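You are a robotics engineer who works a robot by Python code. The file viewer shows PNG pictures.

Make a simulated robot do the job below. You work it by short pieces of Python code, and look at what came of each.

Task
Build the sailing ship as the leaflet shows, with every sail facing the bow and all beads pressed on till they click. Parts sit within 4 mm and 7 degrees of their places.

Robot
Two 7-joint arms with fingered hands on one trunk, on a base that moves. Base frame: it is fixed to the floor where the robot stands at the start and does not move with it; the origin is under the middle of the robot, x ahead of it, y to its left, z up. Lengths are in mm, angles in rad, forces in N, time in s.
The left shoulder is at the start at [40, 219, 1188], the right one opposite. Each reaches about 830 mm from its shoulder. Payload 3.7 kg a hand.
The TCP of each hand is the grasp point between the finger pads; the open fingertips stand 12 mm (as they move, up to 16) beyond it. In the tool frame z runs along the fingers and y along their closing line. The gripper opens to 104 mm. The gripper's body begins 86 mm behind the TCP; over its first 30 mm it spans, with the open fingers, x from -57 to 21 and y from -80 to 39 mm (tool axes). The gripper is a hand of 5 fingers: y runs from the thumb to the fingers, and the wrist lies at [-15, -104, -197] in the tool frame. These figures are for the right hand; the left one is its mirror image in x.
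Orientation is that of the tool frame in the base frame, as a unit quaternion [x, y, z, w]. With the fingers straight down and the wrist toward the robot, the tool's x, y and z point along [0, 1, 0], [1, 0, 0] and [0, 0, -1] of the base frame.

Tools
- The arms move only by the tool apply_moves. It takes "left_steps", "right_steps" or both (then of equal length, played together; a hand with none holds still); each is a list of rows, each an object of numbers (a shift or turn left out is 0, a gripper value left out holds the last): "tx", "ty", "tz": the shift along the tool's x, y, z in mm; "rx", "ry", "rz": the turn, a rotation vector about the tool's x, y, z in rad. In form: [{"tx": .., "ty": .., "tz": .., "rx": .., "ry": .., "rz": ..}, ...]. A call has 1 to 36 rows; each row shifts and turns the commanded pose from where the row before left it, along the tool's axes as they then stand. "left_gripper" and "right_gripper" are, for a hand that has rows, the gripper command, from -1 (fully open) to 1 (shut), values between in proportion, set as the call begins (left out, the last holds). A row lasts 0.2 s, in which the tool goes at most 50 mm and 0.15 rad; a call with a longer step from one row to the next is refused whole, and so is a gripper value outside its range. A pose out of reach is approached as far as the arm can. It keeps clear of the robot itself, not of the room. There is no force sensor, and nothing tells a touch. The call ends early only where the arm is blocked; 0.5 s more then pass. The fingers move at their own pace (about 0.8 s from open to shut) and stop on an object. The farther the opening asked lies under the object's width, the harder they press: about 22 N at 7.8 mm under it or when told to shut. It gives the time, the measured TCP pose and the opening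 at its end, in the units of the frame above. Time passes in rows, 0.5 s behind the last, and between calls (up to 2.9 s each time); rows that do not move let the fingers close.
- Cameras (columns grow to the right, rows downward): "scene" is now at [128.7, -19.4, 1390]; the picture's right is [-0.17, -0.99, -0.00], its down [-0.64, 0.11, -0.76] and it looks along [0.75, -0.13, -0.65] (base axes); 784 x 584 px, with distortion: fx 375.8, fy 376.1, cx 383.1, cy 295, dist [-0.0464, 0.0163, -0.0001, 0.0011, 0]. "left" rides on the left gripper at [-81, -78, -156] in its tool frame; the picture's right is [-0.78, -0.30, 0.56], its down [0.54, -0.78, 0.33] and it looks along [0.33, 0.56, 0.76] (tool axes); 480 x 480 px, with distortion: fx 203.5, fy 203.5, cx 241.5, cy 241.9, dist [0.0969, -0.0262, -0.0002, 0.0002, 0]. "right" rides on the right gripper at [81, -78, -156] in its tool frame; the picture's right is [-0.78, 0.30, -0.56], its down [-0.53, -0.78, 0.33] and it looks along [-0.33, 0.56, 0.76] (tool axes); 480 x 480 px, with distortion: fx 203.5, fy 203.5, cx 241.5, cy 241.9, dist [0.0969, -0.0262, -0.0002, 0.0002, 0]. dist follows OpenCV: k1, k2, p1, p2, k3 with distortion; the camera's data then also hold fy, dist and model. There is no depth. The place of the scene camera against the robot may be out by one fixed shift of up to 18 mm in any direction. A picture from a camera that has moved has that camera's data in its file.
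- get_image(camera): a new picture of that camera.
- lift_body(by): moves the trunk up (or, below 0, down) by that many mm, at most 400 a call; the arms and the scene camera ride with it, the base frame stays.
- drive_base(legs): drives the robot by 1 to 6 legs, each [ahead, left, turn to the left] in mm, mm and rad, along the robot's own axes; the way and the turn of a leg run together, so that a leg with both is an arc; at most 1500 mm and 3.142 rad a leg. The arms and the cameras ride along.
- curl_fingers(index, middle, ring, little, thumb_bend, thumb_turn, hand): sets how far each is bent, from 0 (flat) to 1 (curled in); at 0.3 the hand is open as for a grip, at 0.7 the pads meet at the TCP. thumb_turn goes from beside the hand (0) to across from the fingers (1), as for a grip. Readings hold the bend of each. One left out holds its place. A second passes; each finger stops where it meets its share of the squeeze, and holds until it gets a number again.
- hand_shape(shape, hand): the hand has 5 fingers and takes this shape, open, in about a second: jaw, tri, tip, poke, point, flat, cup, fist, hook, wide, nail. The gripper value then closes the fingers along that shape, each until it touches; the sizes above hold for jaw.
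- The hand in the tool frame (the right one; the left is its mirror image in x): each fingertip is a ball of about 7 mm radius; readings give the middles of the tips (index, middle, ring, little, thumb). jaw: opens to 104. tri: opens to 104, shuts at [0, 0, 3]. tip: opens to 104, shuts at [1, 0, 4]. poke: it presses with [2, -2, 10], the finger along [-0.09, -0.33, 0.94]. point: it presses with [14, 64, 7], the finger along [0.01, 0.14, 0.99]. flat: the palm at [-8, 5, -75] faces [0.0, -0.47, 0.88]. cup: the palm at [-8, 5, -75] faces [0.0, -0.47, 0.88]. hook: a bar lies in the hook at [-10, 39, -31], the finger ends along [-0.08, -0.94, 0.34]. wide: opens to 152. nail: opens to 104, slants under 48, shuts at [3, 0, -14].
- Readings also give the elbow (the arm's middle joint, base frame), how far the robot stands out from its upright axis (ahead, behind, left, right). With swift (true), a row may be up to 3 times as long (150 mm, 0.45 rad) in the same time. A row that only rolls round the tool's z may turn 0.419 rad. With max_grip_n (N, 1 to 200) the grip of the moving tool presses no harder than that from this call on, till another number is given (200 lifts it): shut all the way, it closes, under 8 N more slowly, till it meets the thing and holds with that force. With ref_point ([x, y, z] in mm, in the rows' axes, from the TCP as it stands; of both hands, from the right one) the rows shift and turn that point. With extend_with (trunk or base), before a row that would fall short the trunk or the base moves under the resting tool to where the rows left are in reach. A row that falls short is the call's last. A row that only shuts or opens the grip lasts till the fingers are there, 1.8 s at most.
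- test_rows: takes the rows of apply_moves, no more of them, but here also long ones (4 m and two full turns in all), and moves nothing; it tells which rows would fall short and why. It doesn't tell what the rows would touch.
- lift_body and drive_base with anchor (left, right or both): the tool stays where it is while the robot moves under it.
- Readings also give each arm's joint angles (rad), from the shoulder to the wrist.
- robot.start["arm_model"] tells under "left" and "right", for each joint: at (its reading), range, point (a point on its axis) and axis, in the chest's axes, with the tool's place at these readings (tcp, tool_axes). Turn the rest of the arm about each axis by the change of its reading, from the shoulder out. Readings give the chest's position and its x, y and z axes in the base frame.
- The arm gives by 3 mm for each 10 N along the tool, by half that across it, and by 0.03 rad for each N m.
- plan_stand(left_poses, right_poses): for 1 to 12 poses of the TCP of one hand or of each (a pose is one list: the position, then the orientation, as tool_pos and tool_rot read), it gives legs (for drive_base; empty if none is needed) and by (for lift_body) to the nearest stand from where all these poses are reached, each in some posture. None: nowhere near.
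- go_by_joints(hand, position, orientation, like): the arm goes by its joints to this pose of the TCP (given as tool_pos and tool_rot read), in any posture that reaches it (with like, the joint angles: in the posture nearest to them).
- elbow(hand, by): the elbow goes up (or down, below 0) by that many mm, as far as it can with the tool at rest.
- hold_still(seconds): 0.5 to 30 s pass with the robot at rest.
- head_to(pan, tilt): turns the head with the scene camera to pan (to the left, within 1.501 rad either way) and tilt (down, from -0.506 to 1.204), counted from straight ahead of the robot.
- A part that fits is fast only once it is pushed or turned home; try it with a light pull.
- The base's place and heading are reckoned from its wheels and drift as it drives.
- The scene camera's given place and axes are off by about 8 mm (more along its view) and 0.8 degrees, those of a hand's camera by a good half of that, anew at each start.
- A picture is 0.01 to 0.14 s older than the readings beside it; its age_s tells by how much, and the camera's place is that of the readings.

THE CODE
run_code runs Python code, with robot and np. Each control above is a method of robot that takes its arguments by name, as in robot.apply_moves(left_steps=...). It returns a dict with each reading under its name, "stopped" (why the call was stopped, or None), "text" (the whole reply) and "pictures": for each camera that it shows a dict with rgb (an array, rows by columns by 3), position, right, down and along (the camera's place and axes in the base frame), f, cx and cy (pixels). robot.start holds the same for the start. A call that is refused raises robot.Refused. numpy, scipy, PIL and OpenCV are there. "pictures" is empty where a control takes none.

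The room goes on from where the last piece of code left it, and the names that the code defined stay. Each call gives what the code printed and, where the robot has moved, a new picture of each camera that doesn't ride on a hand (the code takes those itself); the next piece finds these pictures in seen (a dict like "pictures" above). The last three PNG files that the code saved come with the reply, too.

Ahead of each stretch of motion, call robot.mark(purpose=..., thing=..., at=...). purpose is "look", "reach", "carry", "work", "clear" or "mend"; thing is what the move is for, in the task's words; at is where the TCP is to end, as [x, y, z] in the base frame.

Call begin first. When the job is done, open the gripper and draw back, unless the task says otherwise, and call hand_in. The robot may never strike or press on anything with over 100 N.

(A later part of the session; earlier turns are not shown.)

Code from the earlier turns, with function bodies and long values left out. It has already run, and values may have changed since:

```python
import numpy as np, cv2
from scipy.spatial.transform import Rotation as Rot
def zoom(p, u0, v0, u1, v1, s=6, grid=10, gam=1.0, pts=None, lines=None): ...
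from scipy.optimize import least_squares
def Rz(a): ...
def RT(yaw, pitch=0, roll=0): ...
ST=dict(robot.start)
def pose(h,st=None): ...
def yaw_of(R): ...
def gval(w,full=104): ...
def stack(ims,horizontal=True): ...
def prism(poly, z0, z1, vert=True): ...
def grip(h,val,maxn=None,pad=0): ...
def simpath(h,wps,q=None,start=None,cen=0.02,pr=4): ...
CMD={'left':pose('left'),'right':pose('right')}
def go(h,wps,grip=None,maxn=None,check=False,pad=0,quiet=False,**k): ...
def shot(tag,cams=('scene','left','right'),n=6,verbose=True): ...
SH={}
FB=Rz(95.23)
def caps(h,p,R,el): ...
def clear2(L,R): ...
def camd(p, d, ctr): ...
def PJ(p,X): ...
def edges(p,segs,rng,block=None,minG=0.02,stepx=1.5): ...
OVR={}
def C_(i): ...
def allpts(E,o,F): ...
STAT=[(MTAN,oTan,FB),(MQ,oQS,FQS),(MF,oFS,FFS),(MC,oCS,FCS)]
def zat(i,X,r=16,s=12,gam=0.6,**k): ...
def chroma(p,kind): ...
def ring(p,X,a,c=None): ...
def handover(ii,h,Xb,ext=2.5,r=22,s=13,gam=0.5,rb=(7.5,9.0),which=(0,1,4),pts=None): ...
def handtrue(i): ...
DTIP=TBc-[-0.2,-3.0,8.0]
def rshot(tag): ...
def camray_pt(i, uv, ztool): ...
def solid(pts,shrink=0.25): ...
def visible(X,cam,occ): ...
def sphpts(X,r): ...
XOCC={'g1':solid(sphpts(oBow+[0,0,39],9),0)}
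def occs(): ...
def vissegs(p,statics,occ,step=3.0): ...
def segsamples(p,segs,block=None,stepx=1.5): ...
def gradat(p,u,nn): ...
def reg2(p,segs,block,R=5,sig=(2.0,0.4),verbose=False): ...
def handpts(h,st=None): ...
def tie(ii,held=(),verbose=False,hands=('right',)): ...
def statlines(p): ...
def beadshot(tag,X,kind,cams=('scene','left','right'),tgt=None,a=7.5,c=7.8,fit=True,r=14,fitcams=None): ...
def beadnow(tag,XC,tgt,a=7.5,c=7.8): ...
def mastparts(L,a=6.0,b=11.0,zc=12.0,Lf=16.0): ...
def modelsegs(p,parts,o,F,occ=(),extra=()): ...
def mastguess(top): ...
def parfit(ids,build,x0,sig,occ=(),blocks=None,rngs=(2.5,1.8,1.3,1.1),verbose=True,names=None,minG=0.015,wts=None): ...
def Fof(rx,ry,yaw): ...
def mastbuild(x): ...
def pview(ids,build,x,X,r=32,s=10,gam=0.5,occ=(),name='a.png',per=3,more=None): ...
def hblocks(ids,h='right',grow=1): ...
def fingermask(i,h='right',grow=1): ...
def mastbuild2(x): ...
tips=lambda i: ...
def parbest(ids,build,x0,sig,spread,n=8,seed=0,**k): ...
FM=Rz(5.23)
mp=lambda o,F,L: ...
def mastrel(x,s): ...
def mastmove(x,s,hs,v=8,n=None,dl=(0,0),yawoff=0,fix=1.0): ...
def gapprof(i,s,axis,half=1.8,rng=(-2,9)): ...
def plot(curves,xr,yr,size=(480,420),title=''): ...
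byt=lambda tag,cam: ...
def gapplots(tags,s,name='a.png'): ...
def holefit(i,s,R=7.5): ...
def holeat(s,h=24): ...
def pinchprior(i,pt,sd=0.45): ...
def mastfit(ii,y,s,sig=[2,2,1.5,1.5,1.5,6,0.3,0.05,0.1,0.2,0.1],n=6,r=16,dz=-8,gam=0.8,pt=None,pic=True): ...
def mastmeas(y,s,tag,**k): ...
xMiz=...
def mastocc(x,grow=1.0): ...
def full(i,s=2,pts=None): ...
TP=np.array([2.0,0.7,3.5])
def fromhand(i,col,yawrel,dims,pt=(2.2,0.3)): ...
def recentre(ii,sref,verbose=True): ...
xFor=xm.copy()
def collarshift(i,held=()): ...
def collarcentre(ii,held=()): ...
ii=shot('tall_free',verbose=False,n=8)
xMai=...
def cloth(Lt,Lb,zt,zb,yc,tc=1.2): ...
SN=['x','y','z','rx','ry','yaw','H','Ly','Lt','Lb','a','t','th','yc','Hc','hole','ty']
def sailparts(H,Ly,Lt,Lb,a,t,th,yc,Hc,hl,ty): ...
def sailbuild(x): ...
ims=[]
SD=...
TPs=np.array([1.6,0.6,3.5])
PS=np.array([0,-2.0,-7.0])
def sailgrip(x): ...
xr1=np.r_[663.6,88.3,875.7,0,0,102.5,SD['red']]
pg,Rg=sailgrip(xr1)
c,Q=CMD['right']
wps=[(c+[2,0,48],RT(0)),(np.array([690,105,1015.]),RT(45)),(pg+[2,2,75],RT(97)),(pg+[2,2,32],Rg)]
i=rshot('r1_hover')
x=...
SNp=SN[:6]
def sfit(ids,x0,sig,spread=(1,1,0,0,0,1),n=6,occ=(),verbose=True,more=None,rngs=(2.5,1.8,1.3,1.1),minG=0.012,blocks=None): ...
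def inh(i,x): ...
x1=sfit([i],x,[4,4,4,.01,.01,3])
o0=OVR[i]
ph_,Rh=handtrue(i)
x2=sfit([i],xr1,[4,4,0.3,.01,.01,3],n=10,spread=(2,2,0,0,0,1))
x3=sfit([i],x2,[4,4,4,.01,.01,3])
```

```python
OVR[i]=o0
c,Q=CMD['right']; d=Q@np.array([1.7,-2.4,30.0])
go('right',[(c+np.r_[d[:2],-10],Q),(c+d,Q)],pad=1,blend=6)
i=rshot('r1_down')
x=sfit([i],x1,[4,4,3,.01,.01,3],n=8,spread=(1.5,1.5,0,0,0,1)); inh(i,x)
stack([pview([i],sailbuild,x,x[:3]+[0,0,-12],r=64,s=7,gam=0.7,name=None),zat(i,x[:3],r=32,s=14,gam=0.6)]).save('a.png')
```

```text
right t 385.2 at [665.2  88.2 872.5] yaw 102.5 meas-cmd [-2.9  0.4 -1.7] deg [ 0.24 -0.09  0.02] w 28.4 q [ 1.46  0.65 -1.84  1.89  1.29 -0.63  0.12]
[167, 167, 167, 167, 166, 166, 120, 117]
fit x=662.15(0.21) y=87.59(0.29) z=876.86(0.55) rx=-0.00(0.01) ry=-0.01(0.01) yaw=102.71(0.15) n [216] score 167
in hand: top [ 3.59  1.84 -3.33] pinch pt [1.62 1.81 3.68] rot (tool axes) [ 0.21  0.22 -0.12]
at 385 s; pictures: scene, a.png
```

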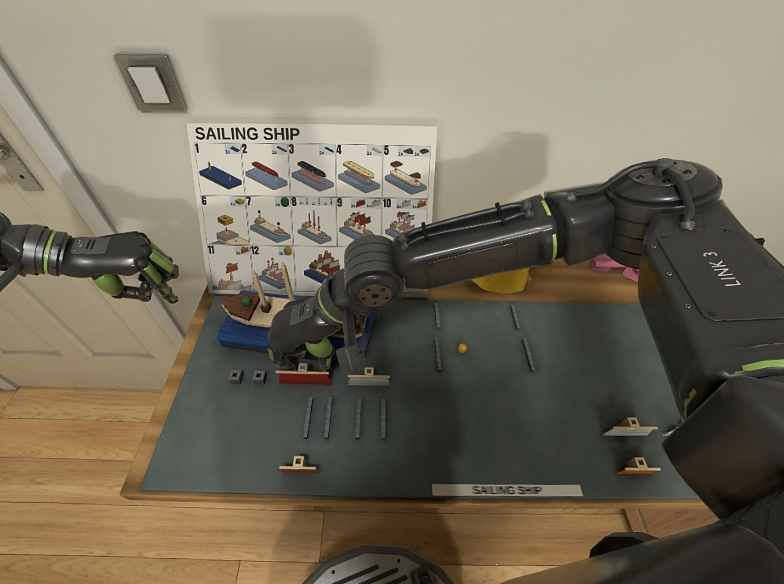

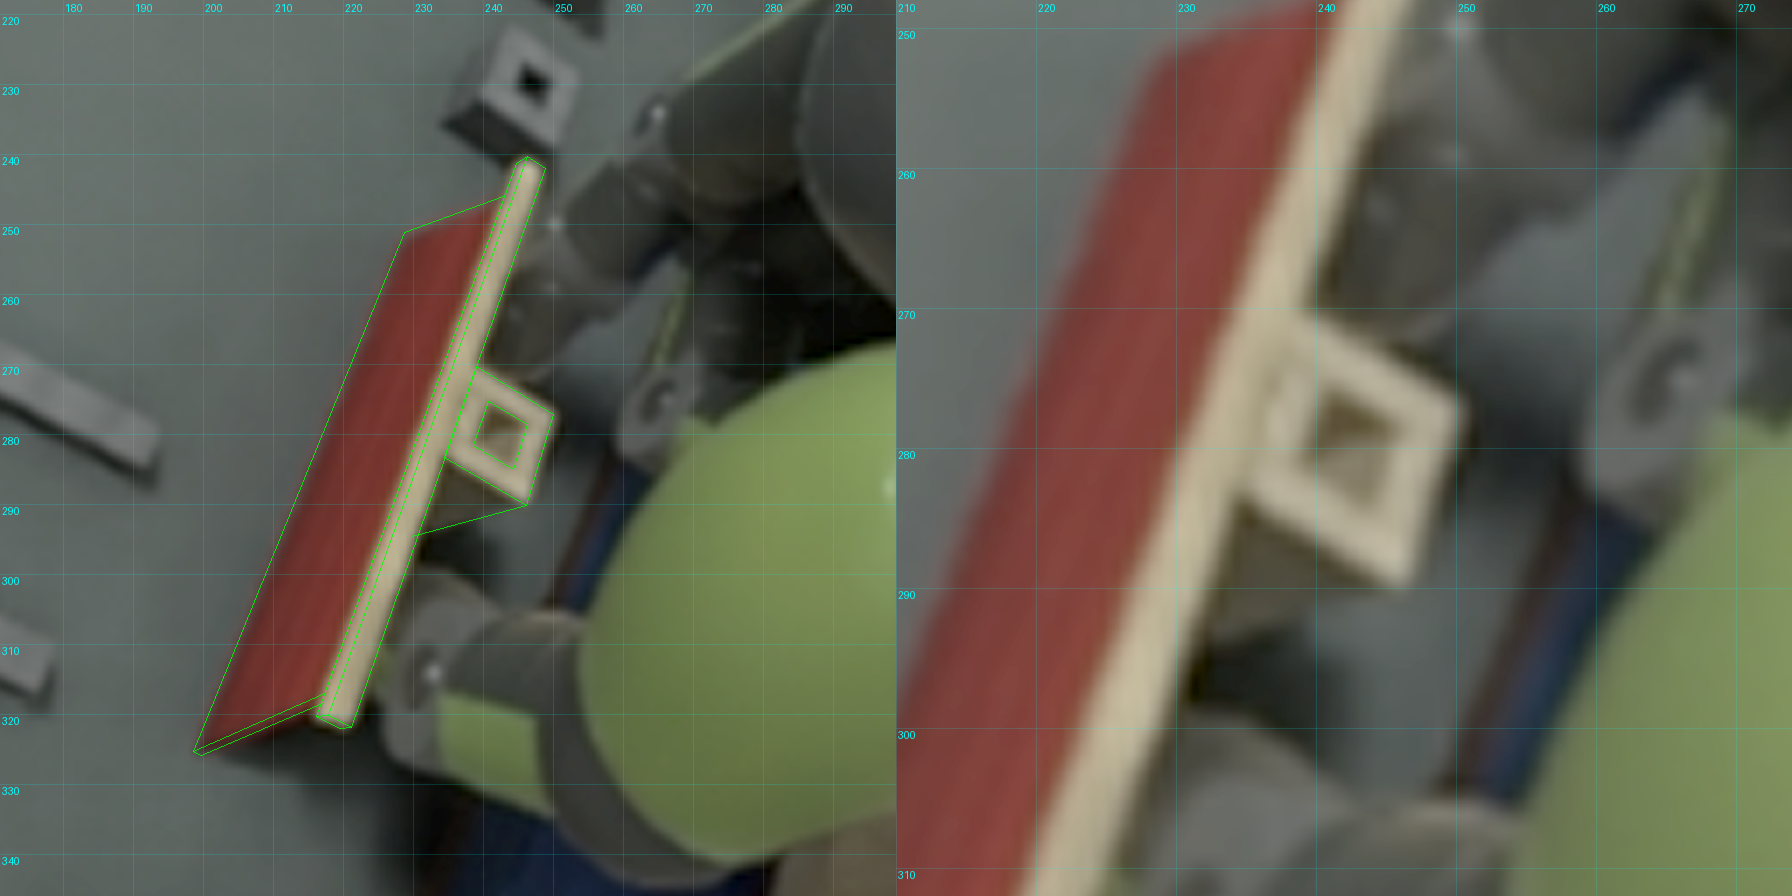

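```python
grip('right',gval(3),5,pad=1)
i=rshot('r1_grip')
x=sfit([i],x,[4,4,3,2,2,3],n=8,spread=(1.5,1.5,0,0,0,1)); inh(i,x)
im1=pview([i],sailbuild,x,x[:3]+[0,0,-12],r=64,s=7,gam=0.7,name=None)
stack([im1,zat(i,x[:3],r=32,s=14,gam=0.6)]).save('a.png')
```

```text
right [666.  89. 873.] yaw 102.5 z-axis [ 0.003  0.008 -1.   ] w 5.7 q [ 1.46  0.65 -1.84  1.89  1.29 -0.63  0.12] elbow [756.5, -287.7, 1159.5]
t 387.1 stopped None chest [294.9, -119.7, 1193.8]
[[0.7, 9.6, 4.4], [-7.7, -3.1, -54.6], [-24.9, -6.1, -62.0], [-35.3, -6.5, -67.9], [1.3, -13.2, 3.1]]
[162, 162, 162, 162, 162, 162, 103, 75]
fit x=662.06(0.28) y=86.92(0.32) z=877.86(0.68) rx=-0.79(0.40) ry=-0.63(0.22) yaw=101.87(0.20) n [186] score 163
in hand: top [ 4.6  -1.31 -4.72] pinch pt [ 2.57 -1.48  2.27] rot (tool axes) [ 1.24 -0.18  0.59]
at 387 s; pictures: scene, a.png
```

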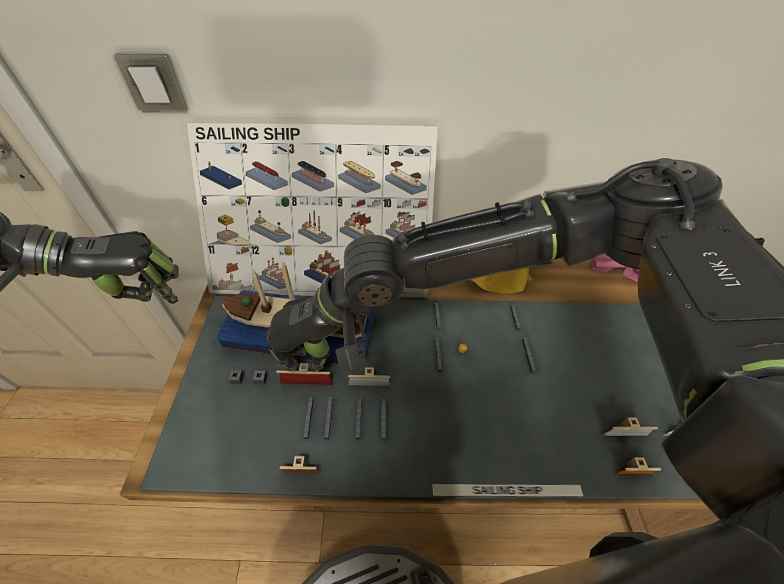

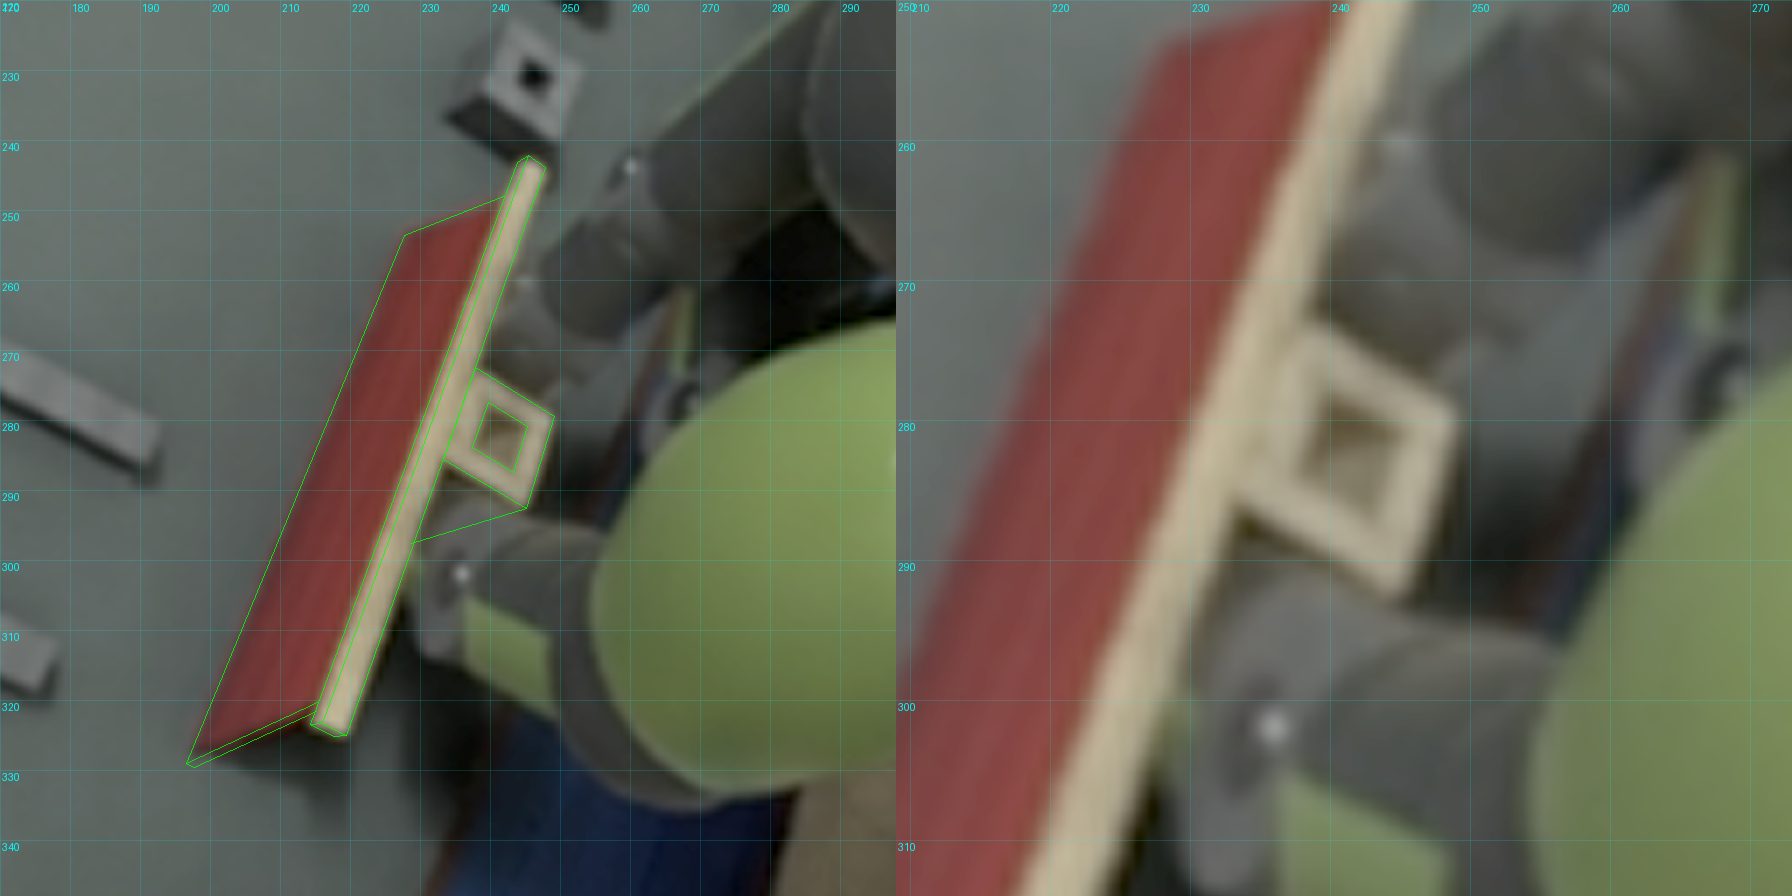

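```python
MASTS={'miz':xMiz,'mai':xMai,'for':xFor}
def shoulder(m,dz=0):
    x=MASTS[m]; return np.array(x[:3])+Fof(*x[3:6])@[0,0,x[6]+dz]
for m in MASTS: print(m,np.round(shoulder(m),2))
oh,Fh=inh(i,x)
def tcp_for_sail(oh,Fh,top,F=FM):
    R=F@Fh.T; return top-R@oh,R
top=shoulder('mai')+[0,0,39+8.7+6]
pt,Rt=tcp_for_sail(oh,Fh,top); pt=pt-np.array([-2.5,-2.0,-1.5]); print(pt,yaw_of(Rt))
c,Q=CMD['right']
wps=[(c+[0,0,50],Q),(np.array([680,100,1010.]),RT(60)),(np.array([712,117,1060.]),RT(25)),(pt+[0,0,8],Rt),(pt,Rt)]
q=simpath('right',wps,pr=4)
Lc=caps('left',*pose('left'),np.array(ST['left_elbow']))
for p_,R_ in wps[2:]: print(clear2(Lc,caps('right',p_,R_,np.array([733,-165,1250.]))))
```

```text
miz [756.18  82.7  954.52]
mai [752.02 132.79 993.86]
for [747.42 181.72 969.25]
in hand: top [ 4.6  -1.31 -4.72] pinch pt [ 2.57 -1.48  2.27] rot (tool axes) [ 1.24 -0.18  0.59]
[ 756.39104729  130.37484727 1044.35460684] 5.821146672962712
[666.  89. 873.] 103 [ 1.45  0.64 -1.84  1.87  1.3  -0.63  0.1 ] err 0.0 elbow [ 760. -285. 1158.]
[669.  89. 925.] 100 [ 1.55  0.67 -1.79  1.93  1.37 -0.72  0.16] err 0.0 elbow [ 762. -292. 1185.]
[672.  92. 951.] 89 [ 1.59  0.67 -1.75  2.    1.23 -0.81  0.49] err 0.0 elbow [ 762. -292. 1197.]
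[675.  95. 974.] 78 [ 1.62  0.65 -1.71  2.05  1.12 -0.95  0.78] err 0.0 elbow [ 762. -286. 1206.]
[678.  98. 997.] 66 [ 1.66  0.61 -1.68  2.07  1.07 -1.1   1.03] err 0.0 elbow [ 761. -274. 1218.]
[ 685.  103. 1017.] 55 [ 1.71  0.56 -1.65  2.06  1.06 -1.25  1.23] err 0.0 elbow [ 759. -258. 1231.]
[ 695.  108. 1034.] 43 [ 1.75  0.5  -1.64  2.01  1.08 -1.38  1.41] err 0.0 elbow [ 756. -239. 1244.]
[ 706.  114. 1050.] 32 [ 1.79  0.43 -1.64  1.94  1.12 -1.5   1.56] err 0.0 elbow [ 750. -220. 1258.]
[ 723.  120. 1058.] 20 [ 1.82  0.36 -1.66  1.84  1.15 -1.59  1.7 ] err 0.0 elbow [ 743. -201. 1269.]
[ 749.  128. 1053.] 9 [ 1.83  0.3  -1.71  1.71  1.16 -1.63  1.81] err 0.0 elbow [ 736. -182. 1272.]
[ 756.  130. 1044.] 6 [ 1.83  0.28 -1.74  1.67  1.16 -1.63  1.85] err 0.0 elbow [ 734. -175. 1270.]
(138, 3, 3)
(130, 3, 3)
(127, 3, 3)
at 387 s; pictures: none, as the robot has not moved
```

```python
robot.mark(purpose='carry',thing='red sail',at=[753,128,975])
go('right',wps,check=True,pad=1)
print(ST['right_fingertips'])
def sailpts(x): return allpts(sum(sailbuild(x)[0],[]),np.array(x[:3]),Fof(*x[3:6]))
def pose2x(o,F,dims):
    z=F[:,2]; rv=np.cross([0,0,1],z); rv=rv/max(np.linalg.norm(rv),1e-12)*np.degrees(np.arccos(np.clip(z[2],-1,1))); Y=Rot.from_rotvec(rv,degrees=True).as_matrix().T@F
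    return np.r_[o,rv[0],rv[1],np.degrees(np.arctan2(Y[1,0],Y[0,0])),dims]
def xfromhand(i,oh,Fh,dims):
    ph_,Rh=handtrue(i); return pose2x(ph_+Rh@oh,Rh@Fh,dims)
ii=shot('r1_over',verbose=False,n=8)
p_,R_=pose('right'); xg=pose2x(p_+R_@oh,R_@Fh,SD['red'])
tie(ii,[sailpts(xg)],verbose=True)
xg=xfromhand(ii['right'],oh,Fh,SD['red']); print(np.round(xg[:6],2))
def mastlines(p,which=None):
    out=[]
    for m,x in MASTS.items():
        if which and m not in which: continue
        P,E,o,F=mastbuild2(x); out+=[list(q) for q in modelsegs(p,P,o,F)]
    return out
ids=list(ii.values())
im=pview(ids,sailbuild,xg,xg[:3]+[0,0,-35],r=[40,53,64],s=None,gam=0.7,name=None,more=mastlines)
stack([im,stack([zat(i,xg[:3]+[0,0,-35],r=r,s=int(round(320/r)),gam=0.7) for i,r in zip(ids,[40,53,64])])],horizontal=False).save('a.png')
```

```text
right t 390.7 at [ 751.5  130.9 1042.7] yaw 6.2 meas-cmd [-4.9  0.5 -1.7] deg [ 0.33 -0.13  0.34] w 6.4 q [ 1.79  0.28 -1.68  1.69  1.13 -1.69  1.85]
[[1.1, 8.5, 3.9], [-8.1, -2.7, -56.1], [-24.6, -5.5, -63.9], [-36.3, -5.5, -69.0], [0.3, -14.2, 2.9]]
reg2 scene shift [0.  0.5] n 474 d [ 1.2   0.35 -0.55 -0.31 -0.14  0.29] med 0.23
reg2 left shift [0. 0.] n 213 d [ 0.6  -3.65 -0.44 -0.21  0.3   0.39] med 0.16
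reg2 right shift [-0.5  0.5] n 357 d [ 1.   -2.05 -2.28 -0.11  0.1   0.75] med 0.23
[ 7.52680e+02  1.32760e+02  1.04516e+03  4.00000e-02 -8.00000e-02
  6.16000e+00]
at 391 s; pictures: scene, a.png
```

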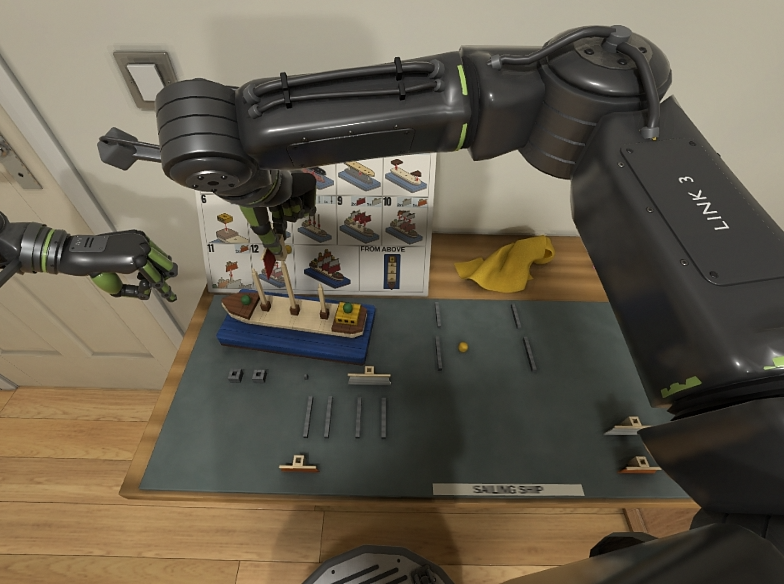

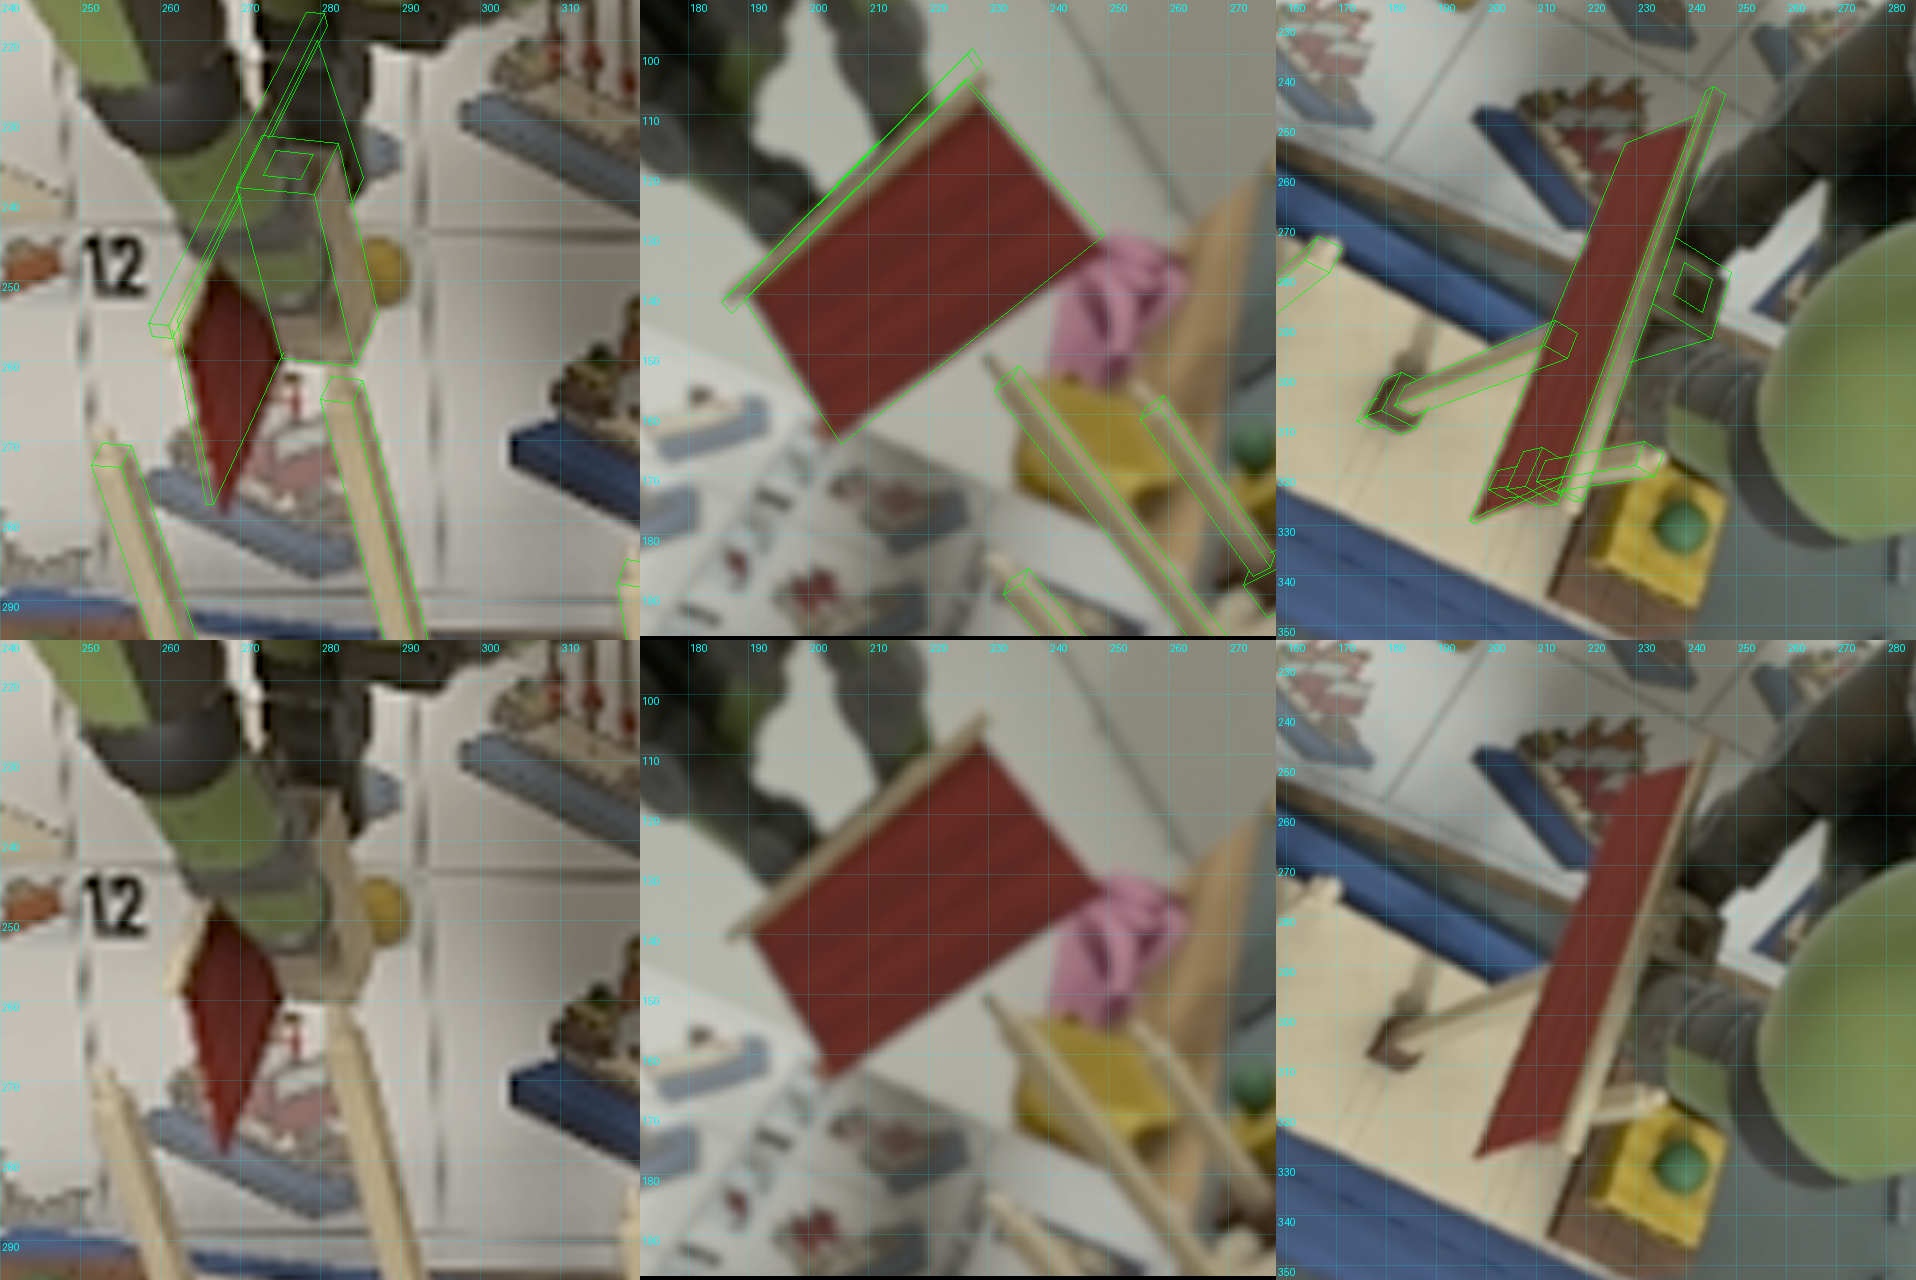

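```python
def W_(E,o,F): return [(o+F@a,o+F@b,F@n1,F@n2) for a,b,n1,n2 in E]
def sail_items(x):
    P,E,o,F=sailbuild(x); cl=[e for e in P[2] if not (e[0][2]>-x[12]-0.01 and e[1][2]>-x[12]-0.01)]
    return [(W_(P[0],o,F),0.6),(W_(P[1],o,F),0.25),(W_(cl,o,F),0.0),(W_(E[0],o,F),0.7)]
def sail_solids(x,sh=0.15):
    P,E,o,F=sailbuild(x); return [solid(allpts(M,o,F),sh) for M in P]
def mast_items(x):
    P,E,o,F=mastbuild2(x); return [(W_(P[0],o,F),0.5),(W_(P[1],o,F),0.5)]
def mast_solids(x,sh=0.15):
    P,E,o,F=mastbuild2(x); return [solid(allpts(M,o,F),sh) for M in P[:2]]
def flat(items): 
    return np.array([e[0] for E,w in items for e in E]),np.array([e[1] for E,w in items for e in E])
def observe(p,items,occ,blk,rg,minG=0.012):
    cam=np.array(p['position']); K=[];T=[];U=[];N=[];Wt=[]; j=-1
    for E,wi in items:
        for A,B,n1,n2 in E:
            j+=1; v=cam-(A+B)/2; v/=np.linalg.norm(v); a,b=n1@v,n2@v
            if a<=0 and b<=0: continue
            w0=wi if (a>0 and b>0) else 1.0
            if w0==0: continue
            X,u,nn,w=edges(p,[(A,B)],rg,blk,minG=minG)
            if len(X)==0: continue
            ok=visible(X,cam,occ)
            if not ok.any(): continue
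            K+=[j]*int(ok.sum()); T.append((X[ok]-A)@(B-A)/((B-A)@(B-A))); U.append(u[ok]); N.append(nn[ok]); Wt.append(w[ok]*w0/max(1,ok.sum()/14)**0.35)
    if not K: return None
    return np.array(K),np.concatenate(T),np.vstack(U),np.vstack(N),np.concatenate(Wt)
PLACED={}
def otherocc(m):
    oc=[solid(allpts(*s_)) for s_ in STAT[:4]]+[XOCC['g1'],XOCC['g2']]
    for k,x in MASTS.items():
        if k!=m: oc+=mast_solids(x,-0.7)
    for x in PLACED.values(): oc+=sail_solids(x,-0.7)
    return oc
def jfit(ii,xs,m,sig=(2,2,2,4,4,4),msig=0.3,csig=0.6,rngs=(3,2,1.5,1.2,1.1),verbose=True,more=None,cams=None):
    cams=cams or list(ii); ids=[ii[c] for c in cams]; ps=[C_(i) for i in ids]; blks=hblocks(ids,grow=0); xm0=np.array(MASTS[m]); dims=list(xs[6:]); oc=otherocc(m)
    z0=np.r_[xs[:6],0,0,0,np.zeros(2*len(ids))]; S=np.r_[sig,msig,msig,0.4,[csig]*(2*len(ids))]
    def un(z):
        xm_=xm0.copy(); xm_[3:5]+=z[6:8]; xm_[6]+=z[8]
        return np.r_[z[:6],dims],xm_,[camd(p,np.r_[z[9+2*k]*np.array(p['right'])+z[10+2*k]*np.array(p['down']),0,0,0],None) for k,p in enumerate(ps)]
    z=z0.copy()
    for rg in rngs:
        a,b,pc=un(z); it=sail_items(a)+mast_items(b); occ=oc+sail_solids(a)+mast_solids(b)
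        ob=[observe(p,it,occ,blk,rg) for p,blk in zip(pc,blks)]
        def f(z,raw=False):
            a,b,pc=un(z); A,B=flat(sail_items(a)+mast_items(b)); out=[]
            for p,o in zip(pc,ob):
                if o is None: continue
                K,T,U,N,Wt=o; r=((PJ(p,A[K]+T[:,None]*(B[K]-A[K]))-U)*N).sum(1)
                out.append(r if raw else Wt*np.sign(r)*np.sqrt(np.log1p((r/0.35)**2))*0.7)
            if raw: return out
            out.append((z-z0)/S)
            if more: out.append(more(a))
            return np.concatenate(out)
        R=least_squares(f,z,max_nfev=12,x_scale=S,diff_step=None); z=R.x
    raw=f(z,True); sc=sum((o[4]*np.exp(-0.5*(r/0.35)**2)).sum() for o,r in zip([o for o in ob if o is not None],raw))
    a,b,pc=un(z); sd=np.sqrt(np.diag(np.linalg.pinv(R.jac.T@R.jac)))
    if verbose: print('n',[len(r) for r in raw],'med',[round(float(np.median(np.abs(r))),2) for r in raw],'score %.0f'%sc,'mast d',np.round(z[6:9],2),'cam d',np.round(z[9:],2),'sd',np.round(sd[:6],2))
    return a,b,pc,sc
def srel(a,b):
    F=Fof(*a[3:6]); Fm=Fof(*b[3:6]); bot=a[:3]+F@[0,0,-a[6]]; sh=b[:3]+Fm@[0,0,b[6]]; h=(bot-sh)@Fm[:,2]
    # offset of the sleeve's axis from the mast's axis at the shoulder's height (or at the sleeve's bottom when that is above)
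    d=FB.T@(bot-(sh+Fm[:,2]*h)); ax=FB.T@(F[:,2]-Fm[:,2])
    print('sleeve bottom - mast axis: s %.2f w %.2f  above shoulder %.2f | lean s %.2f w %.2f deg | yaw %.1f (mast %.1f)'%(d[0],d[1],h,np.degrees(ax[0]),np.degrees(ax[1]),a[5]-5.23,b[5]-5.23)); return d,h
def jview(ii,a,b,pc,X=None,r=(32,40,53),name='a.png',gam=0.7):
    X=(a[:3]+[0,0,-a[6]*0.7]) if X is None else X; up=[];dn=[]
    for (c,i),p,rr in zip(ii.items(),pc,r):
        P,E,o,F=sailbuild(a); Pm,_,om,Fm=mastbuild2(b); pin=prism(np.array([[1.75*np.cos(t),1.75*np.sin(t)] for t in np.arange(6)*np.pi/3]),b[6],b[6]+8.7)
        L=modelsegs(p,P,o,F,mast_solids(b),E)+modelsegs(p,Pm[:2]+[pin],om,Fm,sail_solids(a))
        uv=PJ(p,X[None])[0]; u0,v0=int(uv[0]-rr),int(uv[1]-rr); s=int(round(320/rr))
        up.append(zoom(p,u0,v0,u0+2*rr,v0+2*rr,s=s,gam=gam,lines=[list(q) for q in L])); dn.append(zoom(p,u0,v0,u0+2*rr,v0+2*rr,s=s,gam=gam))
    stack([stack(up),stack(dn)],horizontal=False).save(name)
import time
t0=time.time(); rs=[]
for ry in (0,-3,-6,3):
    y=xg.copy(); y[4]+=ry; rs.append(jfit(ii,y,'mai')); srel(*rs[-1][:2])
a,b,pc,sc=max(rs,key=lambda r:r[3]); print(time.time()-t0); inh(ii['right'],a); jview(ii,a,b,pc)
```

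```text
n [175, 202, 255] med [0.17, 0.31, 0.14] score 321 mast d [ 0.04 -0.03 -0.01] cam d [0.13 0.06 0.23 0.47 0.32 0.22] sd [0.26 0.2  0.25 0.22 0.24 0.15]
sleeve bottom - mast axis: s -1.08 w -0.95  above shoulder 11.60 | lean s 0.21 w 1.09 deg | yaw 1.5 (mast -0.4)
n [175, 203, 255] med [0.17, 0.31, 0.14] score 321 mast d [ 0.04 -0.03 -0.01] cam d [0.13 0.06 0.23 0.47 0.32 0.22] sd [0.26 0.2  0.25 0.22 0.25 0.15]
sleeve bottom - mast axis: s -1.08 w -0.95  above shoulder 11.60 | lean s 0.21 w 1.11 deg | yaw 1.6 (mast -0.4)
n [176, 203, 255] med [0.17, 0.31, 0.14] score 321 mast d [ 0.04 -0.03 -0.01] cam d [0.13 0.07 0.23 0.47 0.32 0.22] sd [0.26 0.2  0.25 0.22 0.24 0.15]
sleeve bottom - mast axis: s -1.08 w -0.94  above shoulder 11.61 | lean s 0.21 w 1.12 deg | yaw 1.6 (mast -0.4)
n [175, 204, 255] med [0.18, 0.31, 0.14] score 321 mast d [ 0.04 -0.03 -0.01] cam d [0.13 0.06 0.23 0.47 0.32 0.22] sd [0.26 0.2  0.25 0.22 0.24 0.15]
sleeve bottom - mast axis: s -1.09 w -0.95  above shoulder 11.59 | lean s 0.20 w 1.05 deg | yaw 1.5 (mast -0.4)
33.12716460227966
in hand: top [ 4.05 -1.67 -4.02] pinch pt [ 1.94 -1.72  2.95] rot (tool axes) [ 0.45 -0.87 -0.04]
at 391 s; pictures: a.png
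```

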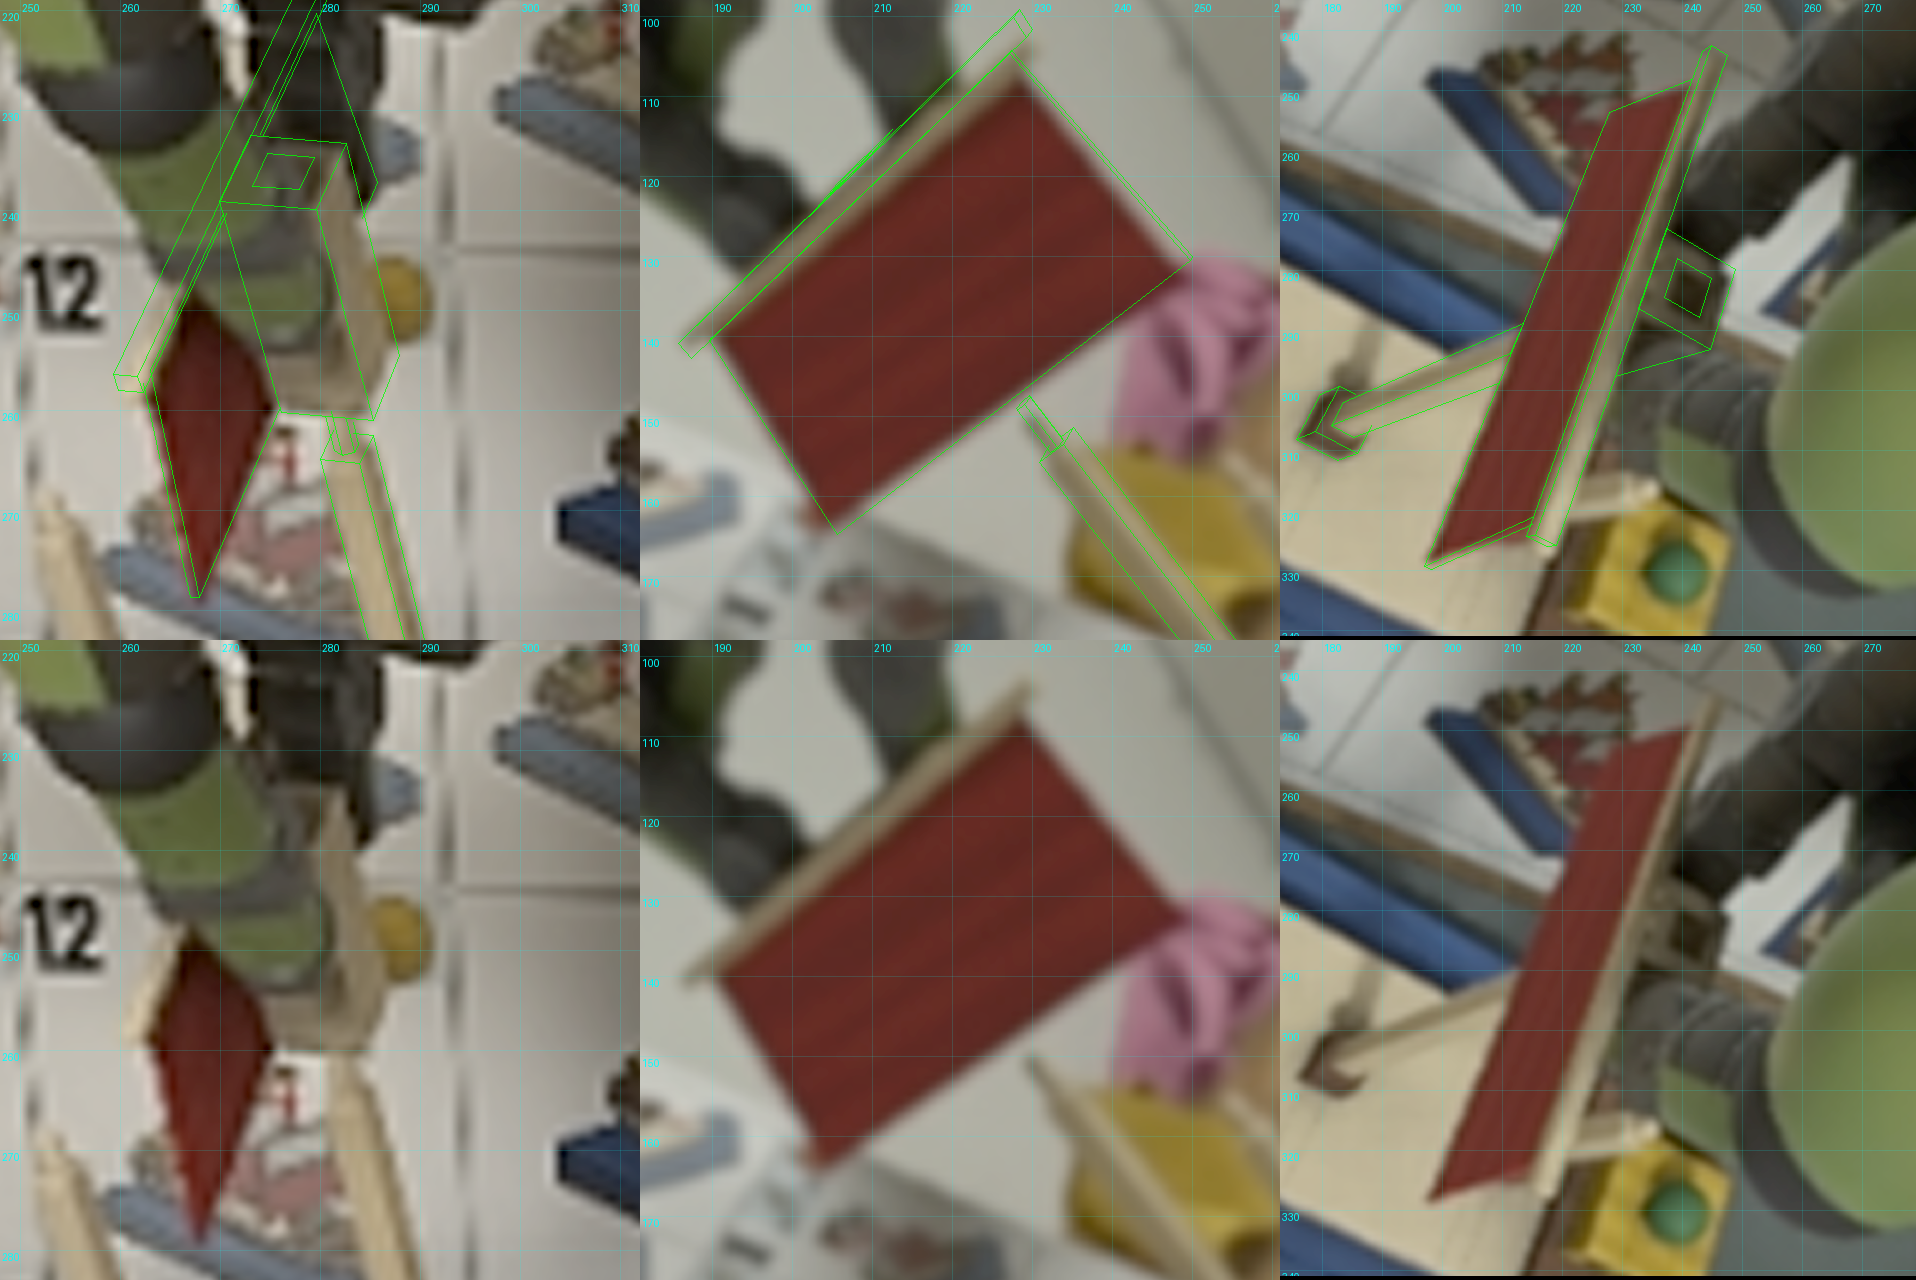

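```python
for cams in (['scene','left'],['right'],['scene','right']):
    print(cams); rs=[]
    for rx,ry,dy in ((0,0,0),(0,3,0),(0,5,-2),(2,5,2)):
        y=a.copy(); y[4]=ry; y[3]=rx; y[5]+=dy; rs.append(jfit(ii,y,'mai',cams=cams,rngs=(3,2,1.5,1.1))); srel(*rs[-1][:2])
    globals()['best_'+'_'.join(cams)]=max(rs,key=lambda r:r[3])
a2,b2,_,_=best_scene_left
jview(ii,a2,b2,[C_(i) for i in ii.values()])
```

```text
['scene', 'left']
n [173, 205] med [0.14, 0.36] score 201 mast d [-0.   -0.    0.04] cam d [ 0.21  0.48 -0.25 -0.12] sd [0.33 0.33 0.32 0.49 0.25 0.35]
sleeve bottom - mast axis: s -0.79 w 0.52  above shoulder 12.36 | lean s 0.01 w 1.12 deg | yaw 4.0 (mast -0.4)
n [173, 206] med [0.14, 0.35] score 202 mast d [-0.   -0.    0.04] cam d [ 0.21  0.48 -0.25 -0.12] sd [0.33 0.33 0.32 0.49 0.25 0.35]
sleeve bottom - mast axis: s -0.79 w 0.52  above shoulder 12.36 | lean s 0.01 w 1.11 deg | yaw 4.0 (mast -0.4)
n [171, 208] med [0.15, 0.34] score 198 mast d [ 0.09 -0.16  0.01] cam d [-0.05 -0.56  0.61  0.41] sd [0.29 0.38 0.27 0.48 0.31 0.42]
sleeve bottom - mast axis: s 0.68 w -2.93  above shoulder 11.48 | lean s -0.01 w 1.57 deg | yaw 3.3 (mast -0.4)
n [174, 203] med [0.14, 0.34] score 201 mast d [-0.   -0.    0.04] cam d [ 0.2   0.48 -0.25 -0.13] sd [0.33 0.33 0.32 0.49 0.25 0.35]
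sleeve bottom - mast axis: s -0.79 w 0.53  above shoulder 12.37 | lean s 0.02 w 1.09 deg | yaw 4.0 (mast -0.4)
['right']
n [264] med [0.13] score 144 mast d [ 0.03 -0.05 -0.  ] cam d [0.28 0.21] sd [0.43 0.47 0.95 0.3  0.73 0.32]
sleeve bottom - mast axis: s -1.86 w -2.26  above shoulder 9.32 | lean s -0.12 w 1.82 deg | yaw 1.9 (mast -0.4)
n [262] med [0.13] score 143 mast d [ 0.04 -0.05 -0.  ] cam d [0.27 0.21] sd [0.43 0.47 0.96 0.3  0.74 0.32]
sleeve bottom - mast axis: s -1.81 w -2.15  above shoulder 9.46 | lean s -0.10 w 1.66 deg | yaw 1.8 (mast -0.4)
n [262] med [0.13] score 143 mast d [ 0.04 -0.05 -0.  ] cam d [0.27 0.21] sd [0.44 0.47 0.97 0.3  0.75 0.33]
sleeve bottom - mast axis: s -1.77 w -2.06  above shoulder 9.57 | lean s -0.09 w 1.55 deg | yaw 1.8 (mast -0.4)
n [254] med [0.12] score 138 mast d [ 0.04 -0.05 -0.  ] cam d [0.28 0.21] sd [0.7  0.51 1.12 0.31 0.65 0.3 ]
sleeve bottom - mast axis: s -1.35 w -1.10  above shoulder 10.76 | lean s 0.05 w 1.81 deg | yaw 2.0 (mast -0.4)
['scene', 'right']
n [179, 253] med [0.19, 0.16] score 235 mast d [ 0.02 -0.   -0.02] cam d [0.17 0.25 0.3  0.11] sd [0.36 0.21 0.42 0.23 0.43 0.2 ]
sleeve bottom - mast axis: s -0.95 w -0.53  above shoulder 11.90 | lean s 0.13 w 2.19 deg | yaw 2.2 (mast -0.4)
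n [178, 252] med [0.19, 0.15] score 236 mast d [ 0.02 -0.   -0.02] cam d [0.17 0.25 0.3  0.11] sd [0.37 0.21 0.42 0.23 0.43 0.2 ]
sleeve bottom - mast axis: s -0.94 w -0.51  above shoulder 11.94 | lean s 0.14 w 2.22 deg | yaw 2.2 (mast -0.4)
n [181, 255] med [0.19, 0.14] score 237 mast d [ 0.01 -0.01 -0.01] cam d [0.16 0.26 0.32 0.11] sd [0.35 0.21 0.42 0.23 0.41 0.19]
sleeve bottom - mast axis: s -1.00 w -0.55  above shoulder 11.88 | lean s 0.16 w 1.99 deg | yaw 2.1 (mast -0.4)
n [179, 254] med [0.2, 0.15] score 235 mast d [ 0.01 -0.01 -0.02] cam d [0.16 0.25 0.31 0.11] sd [0.35 0.21 0.42 0.23 0.42 0.2 ]
sleeve bottom - mast axis: s -0.96 w -0.52  above shoulder 11.88 | lean s 0.12 w 2.11 deg | yaw 2.2 (mast -0.4)
at 391 s; pictures: a.png
```

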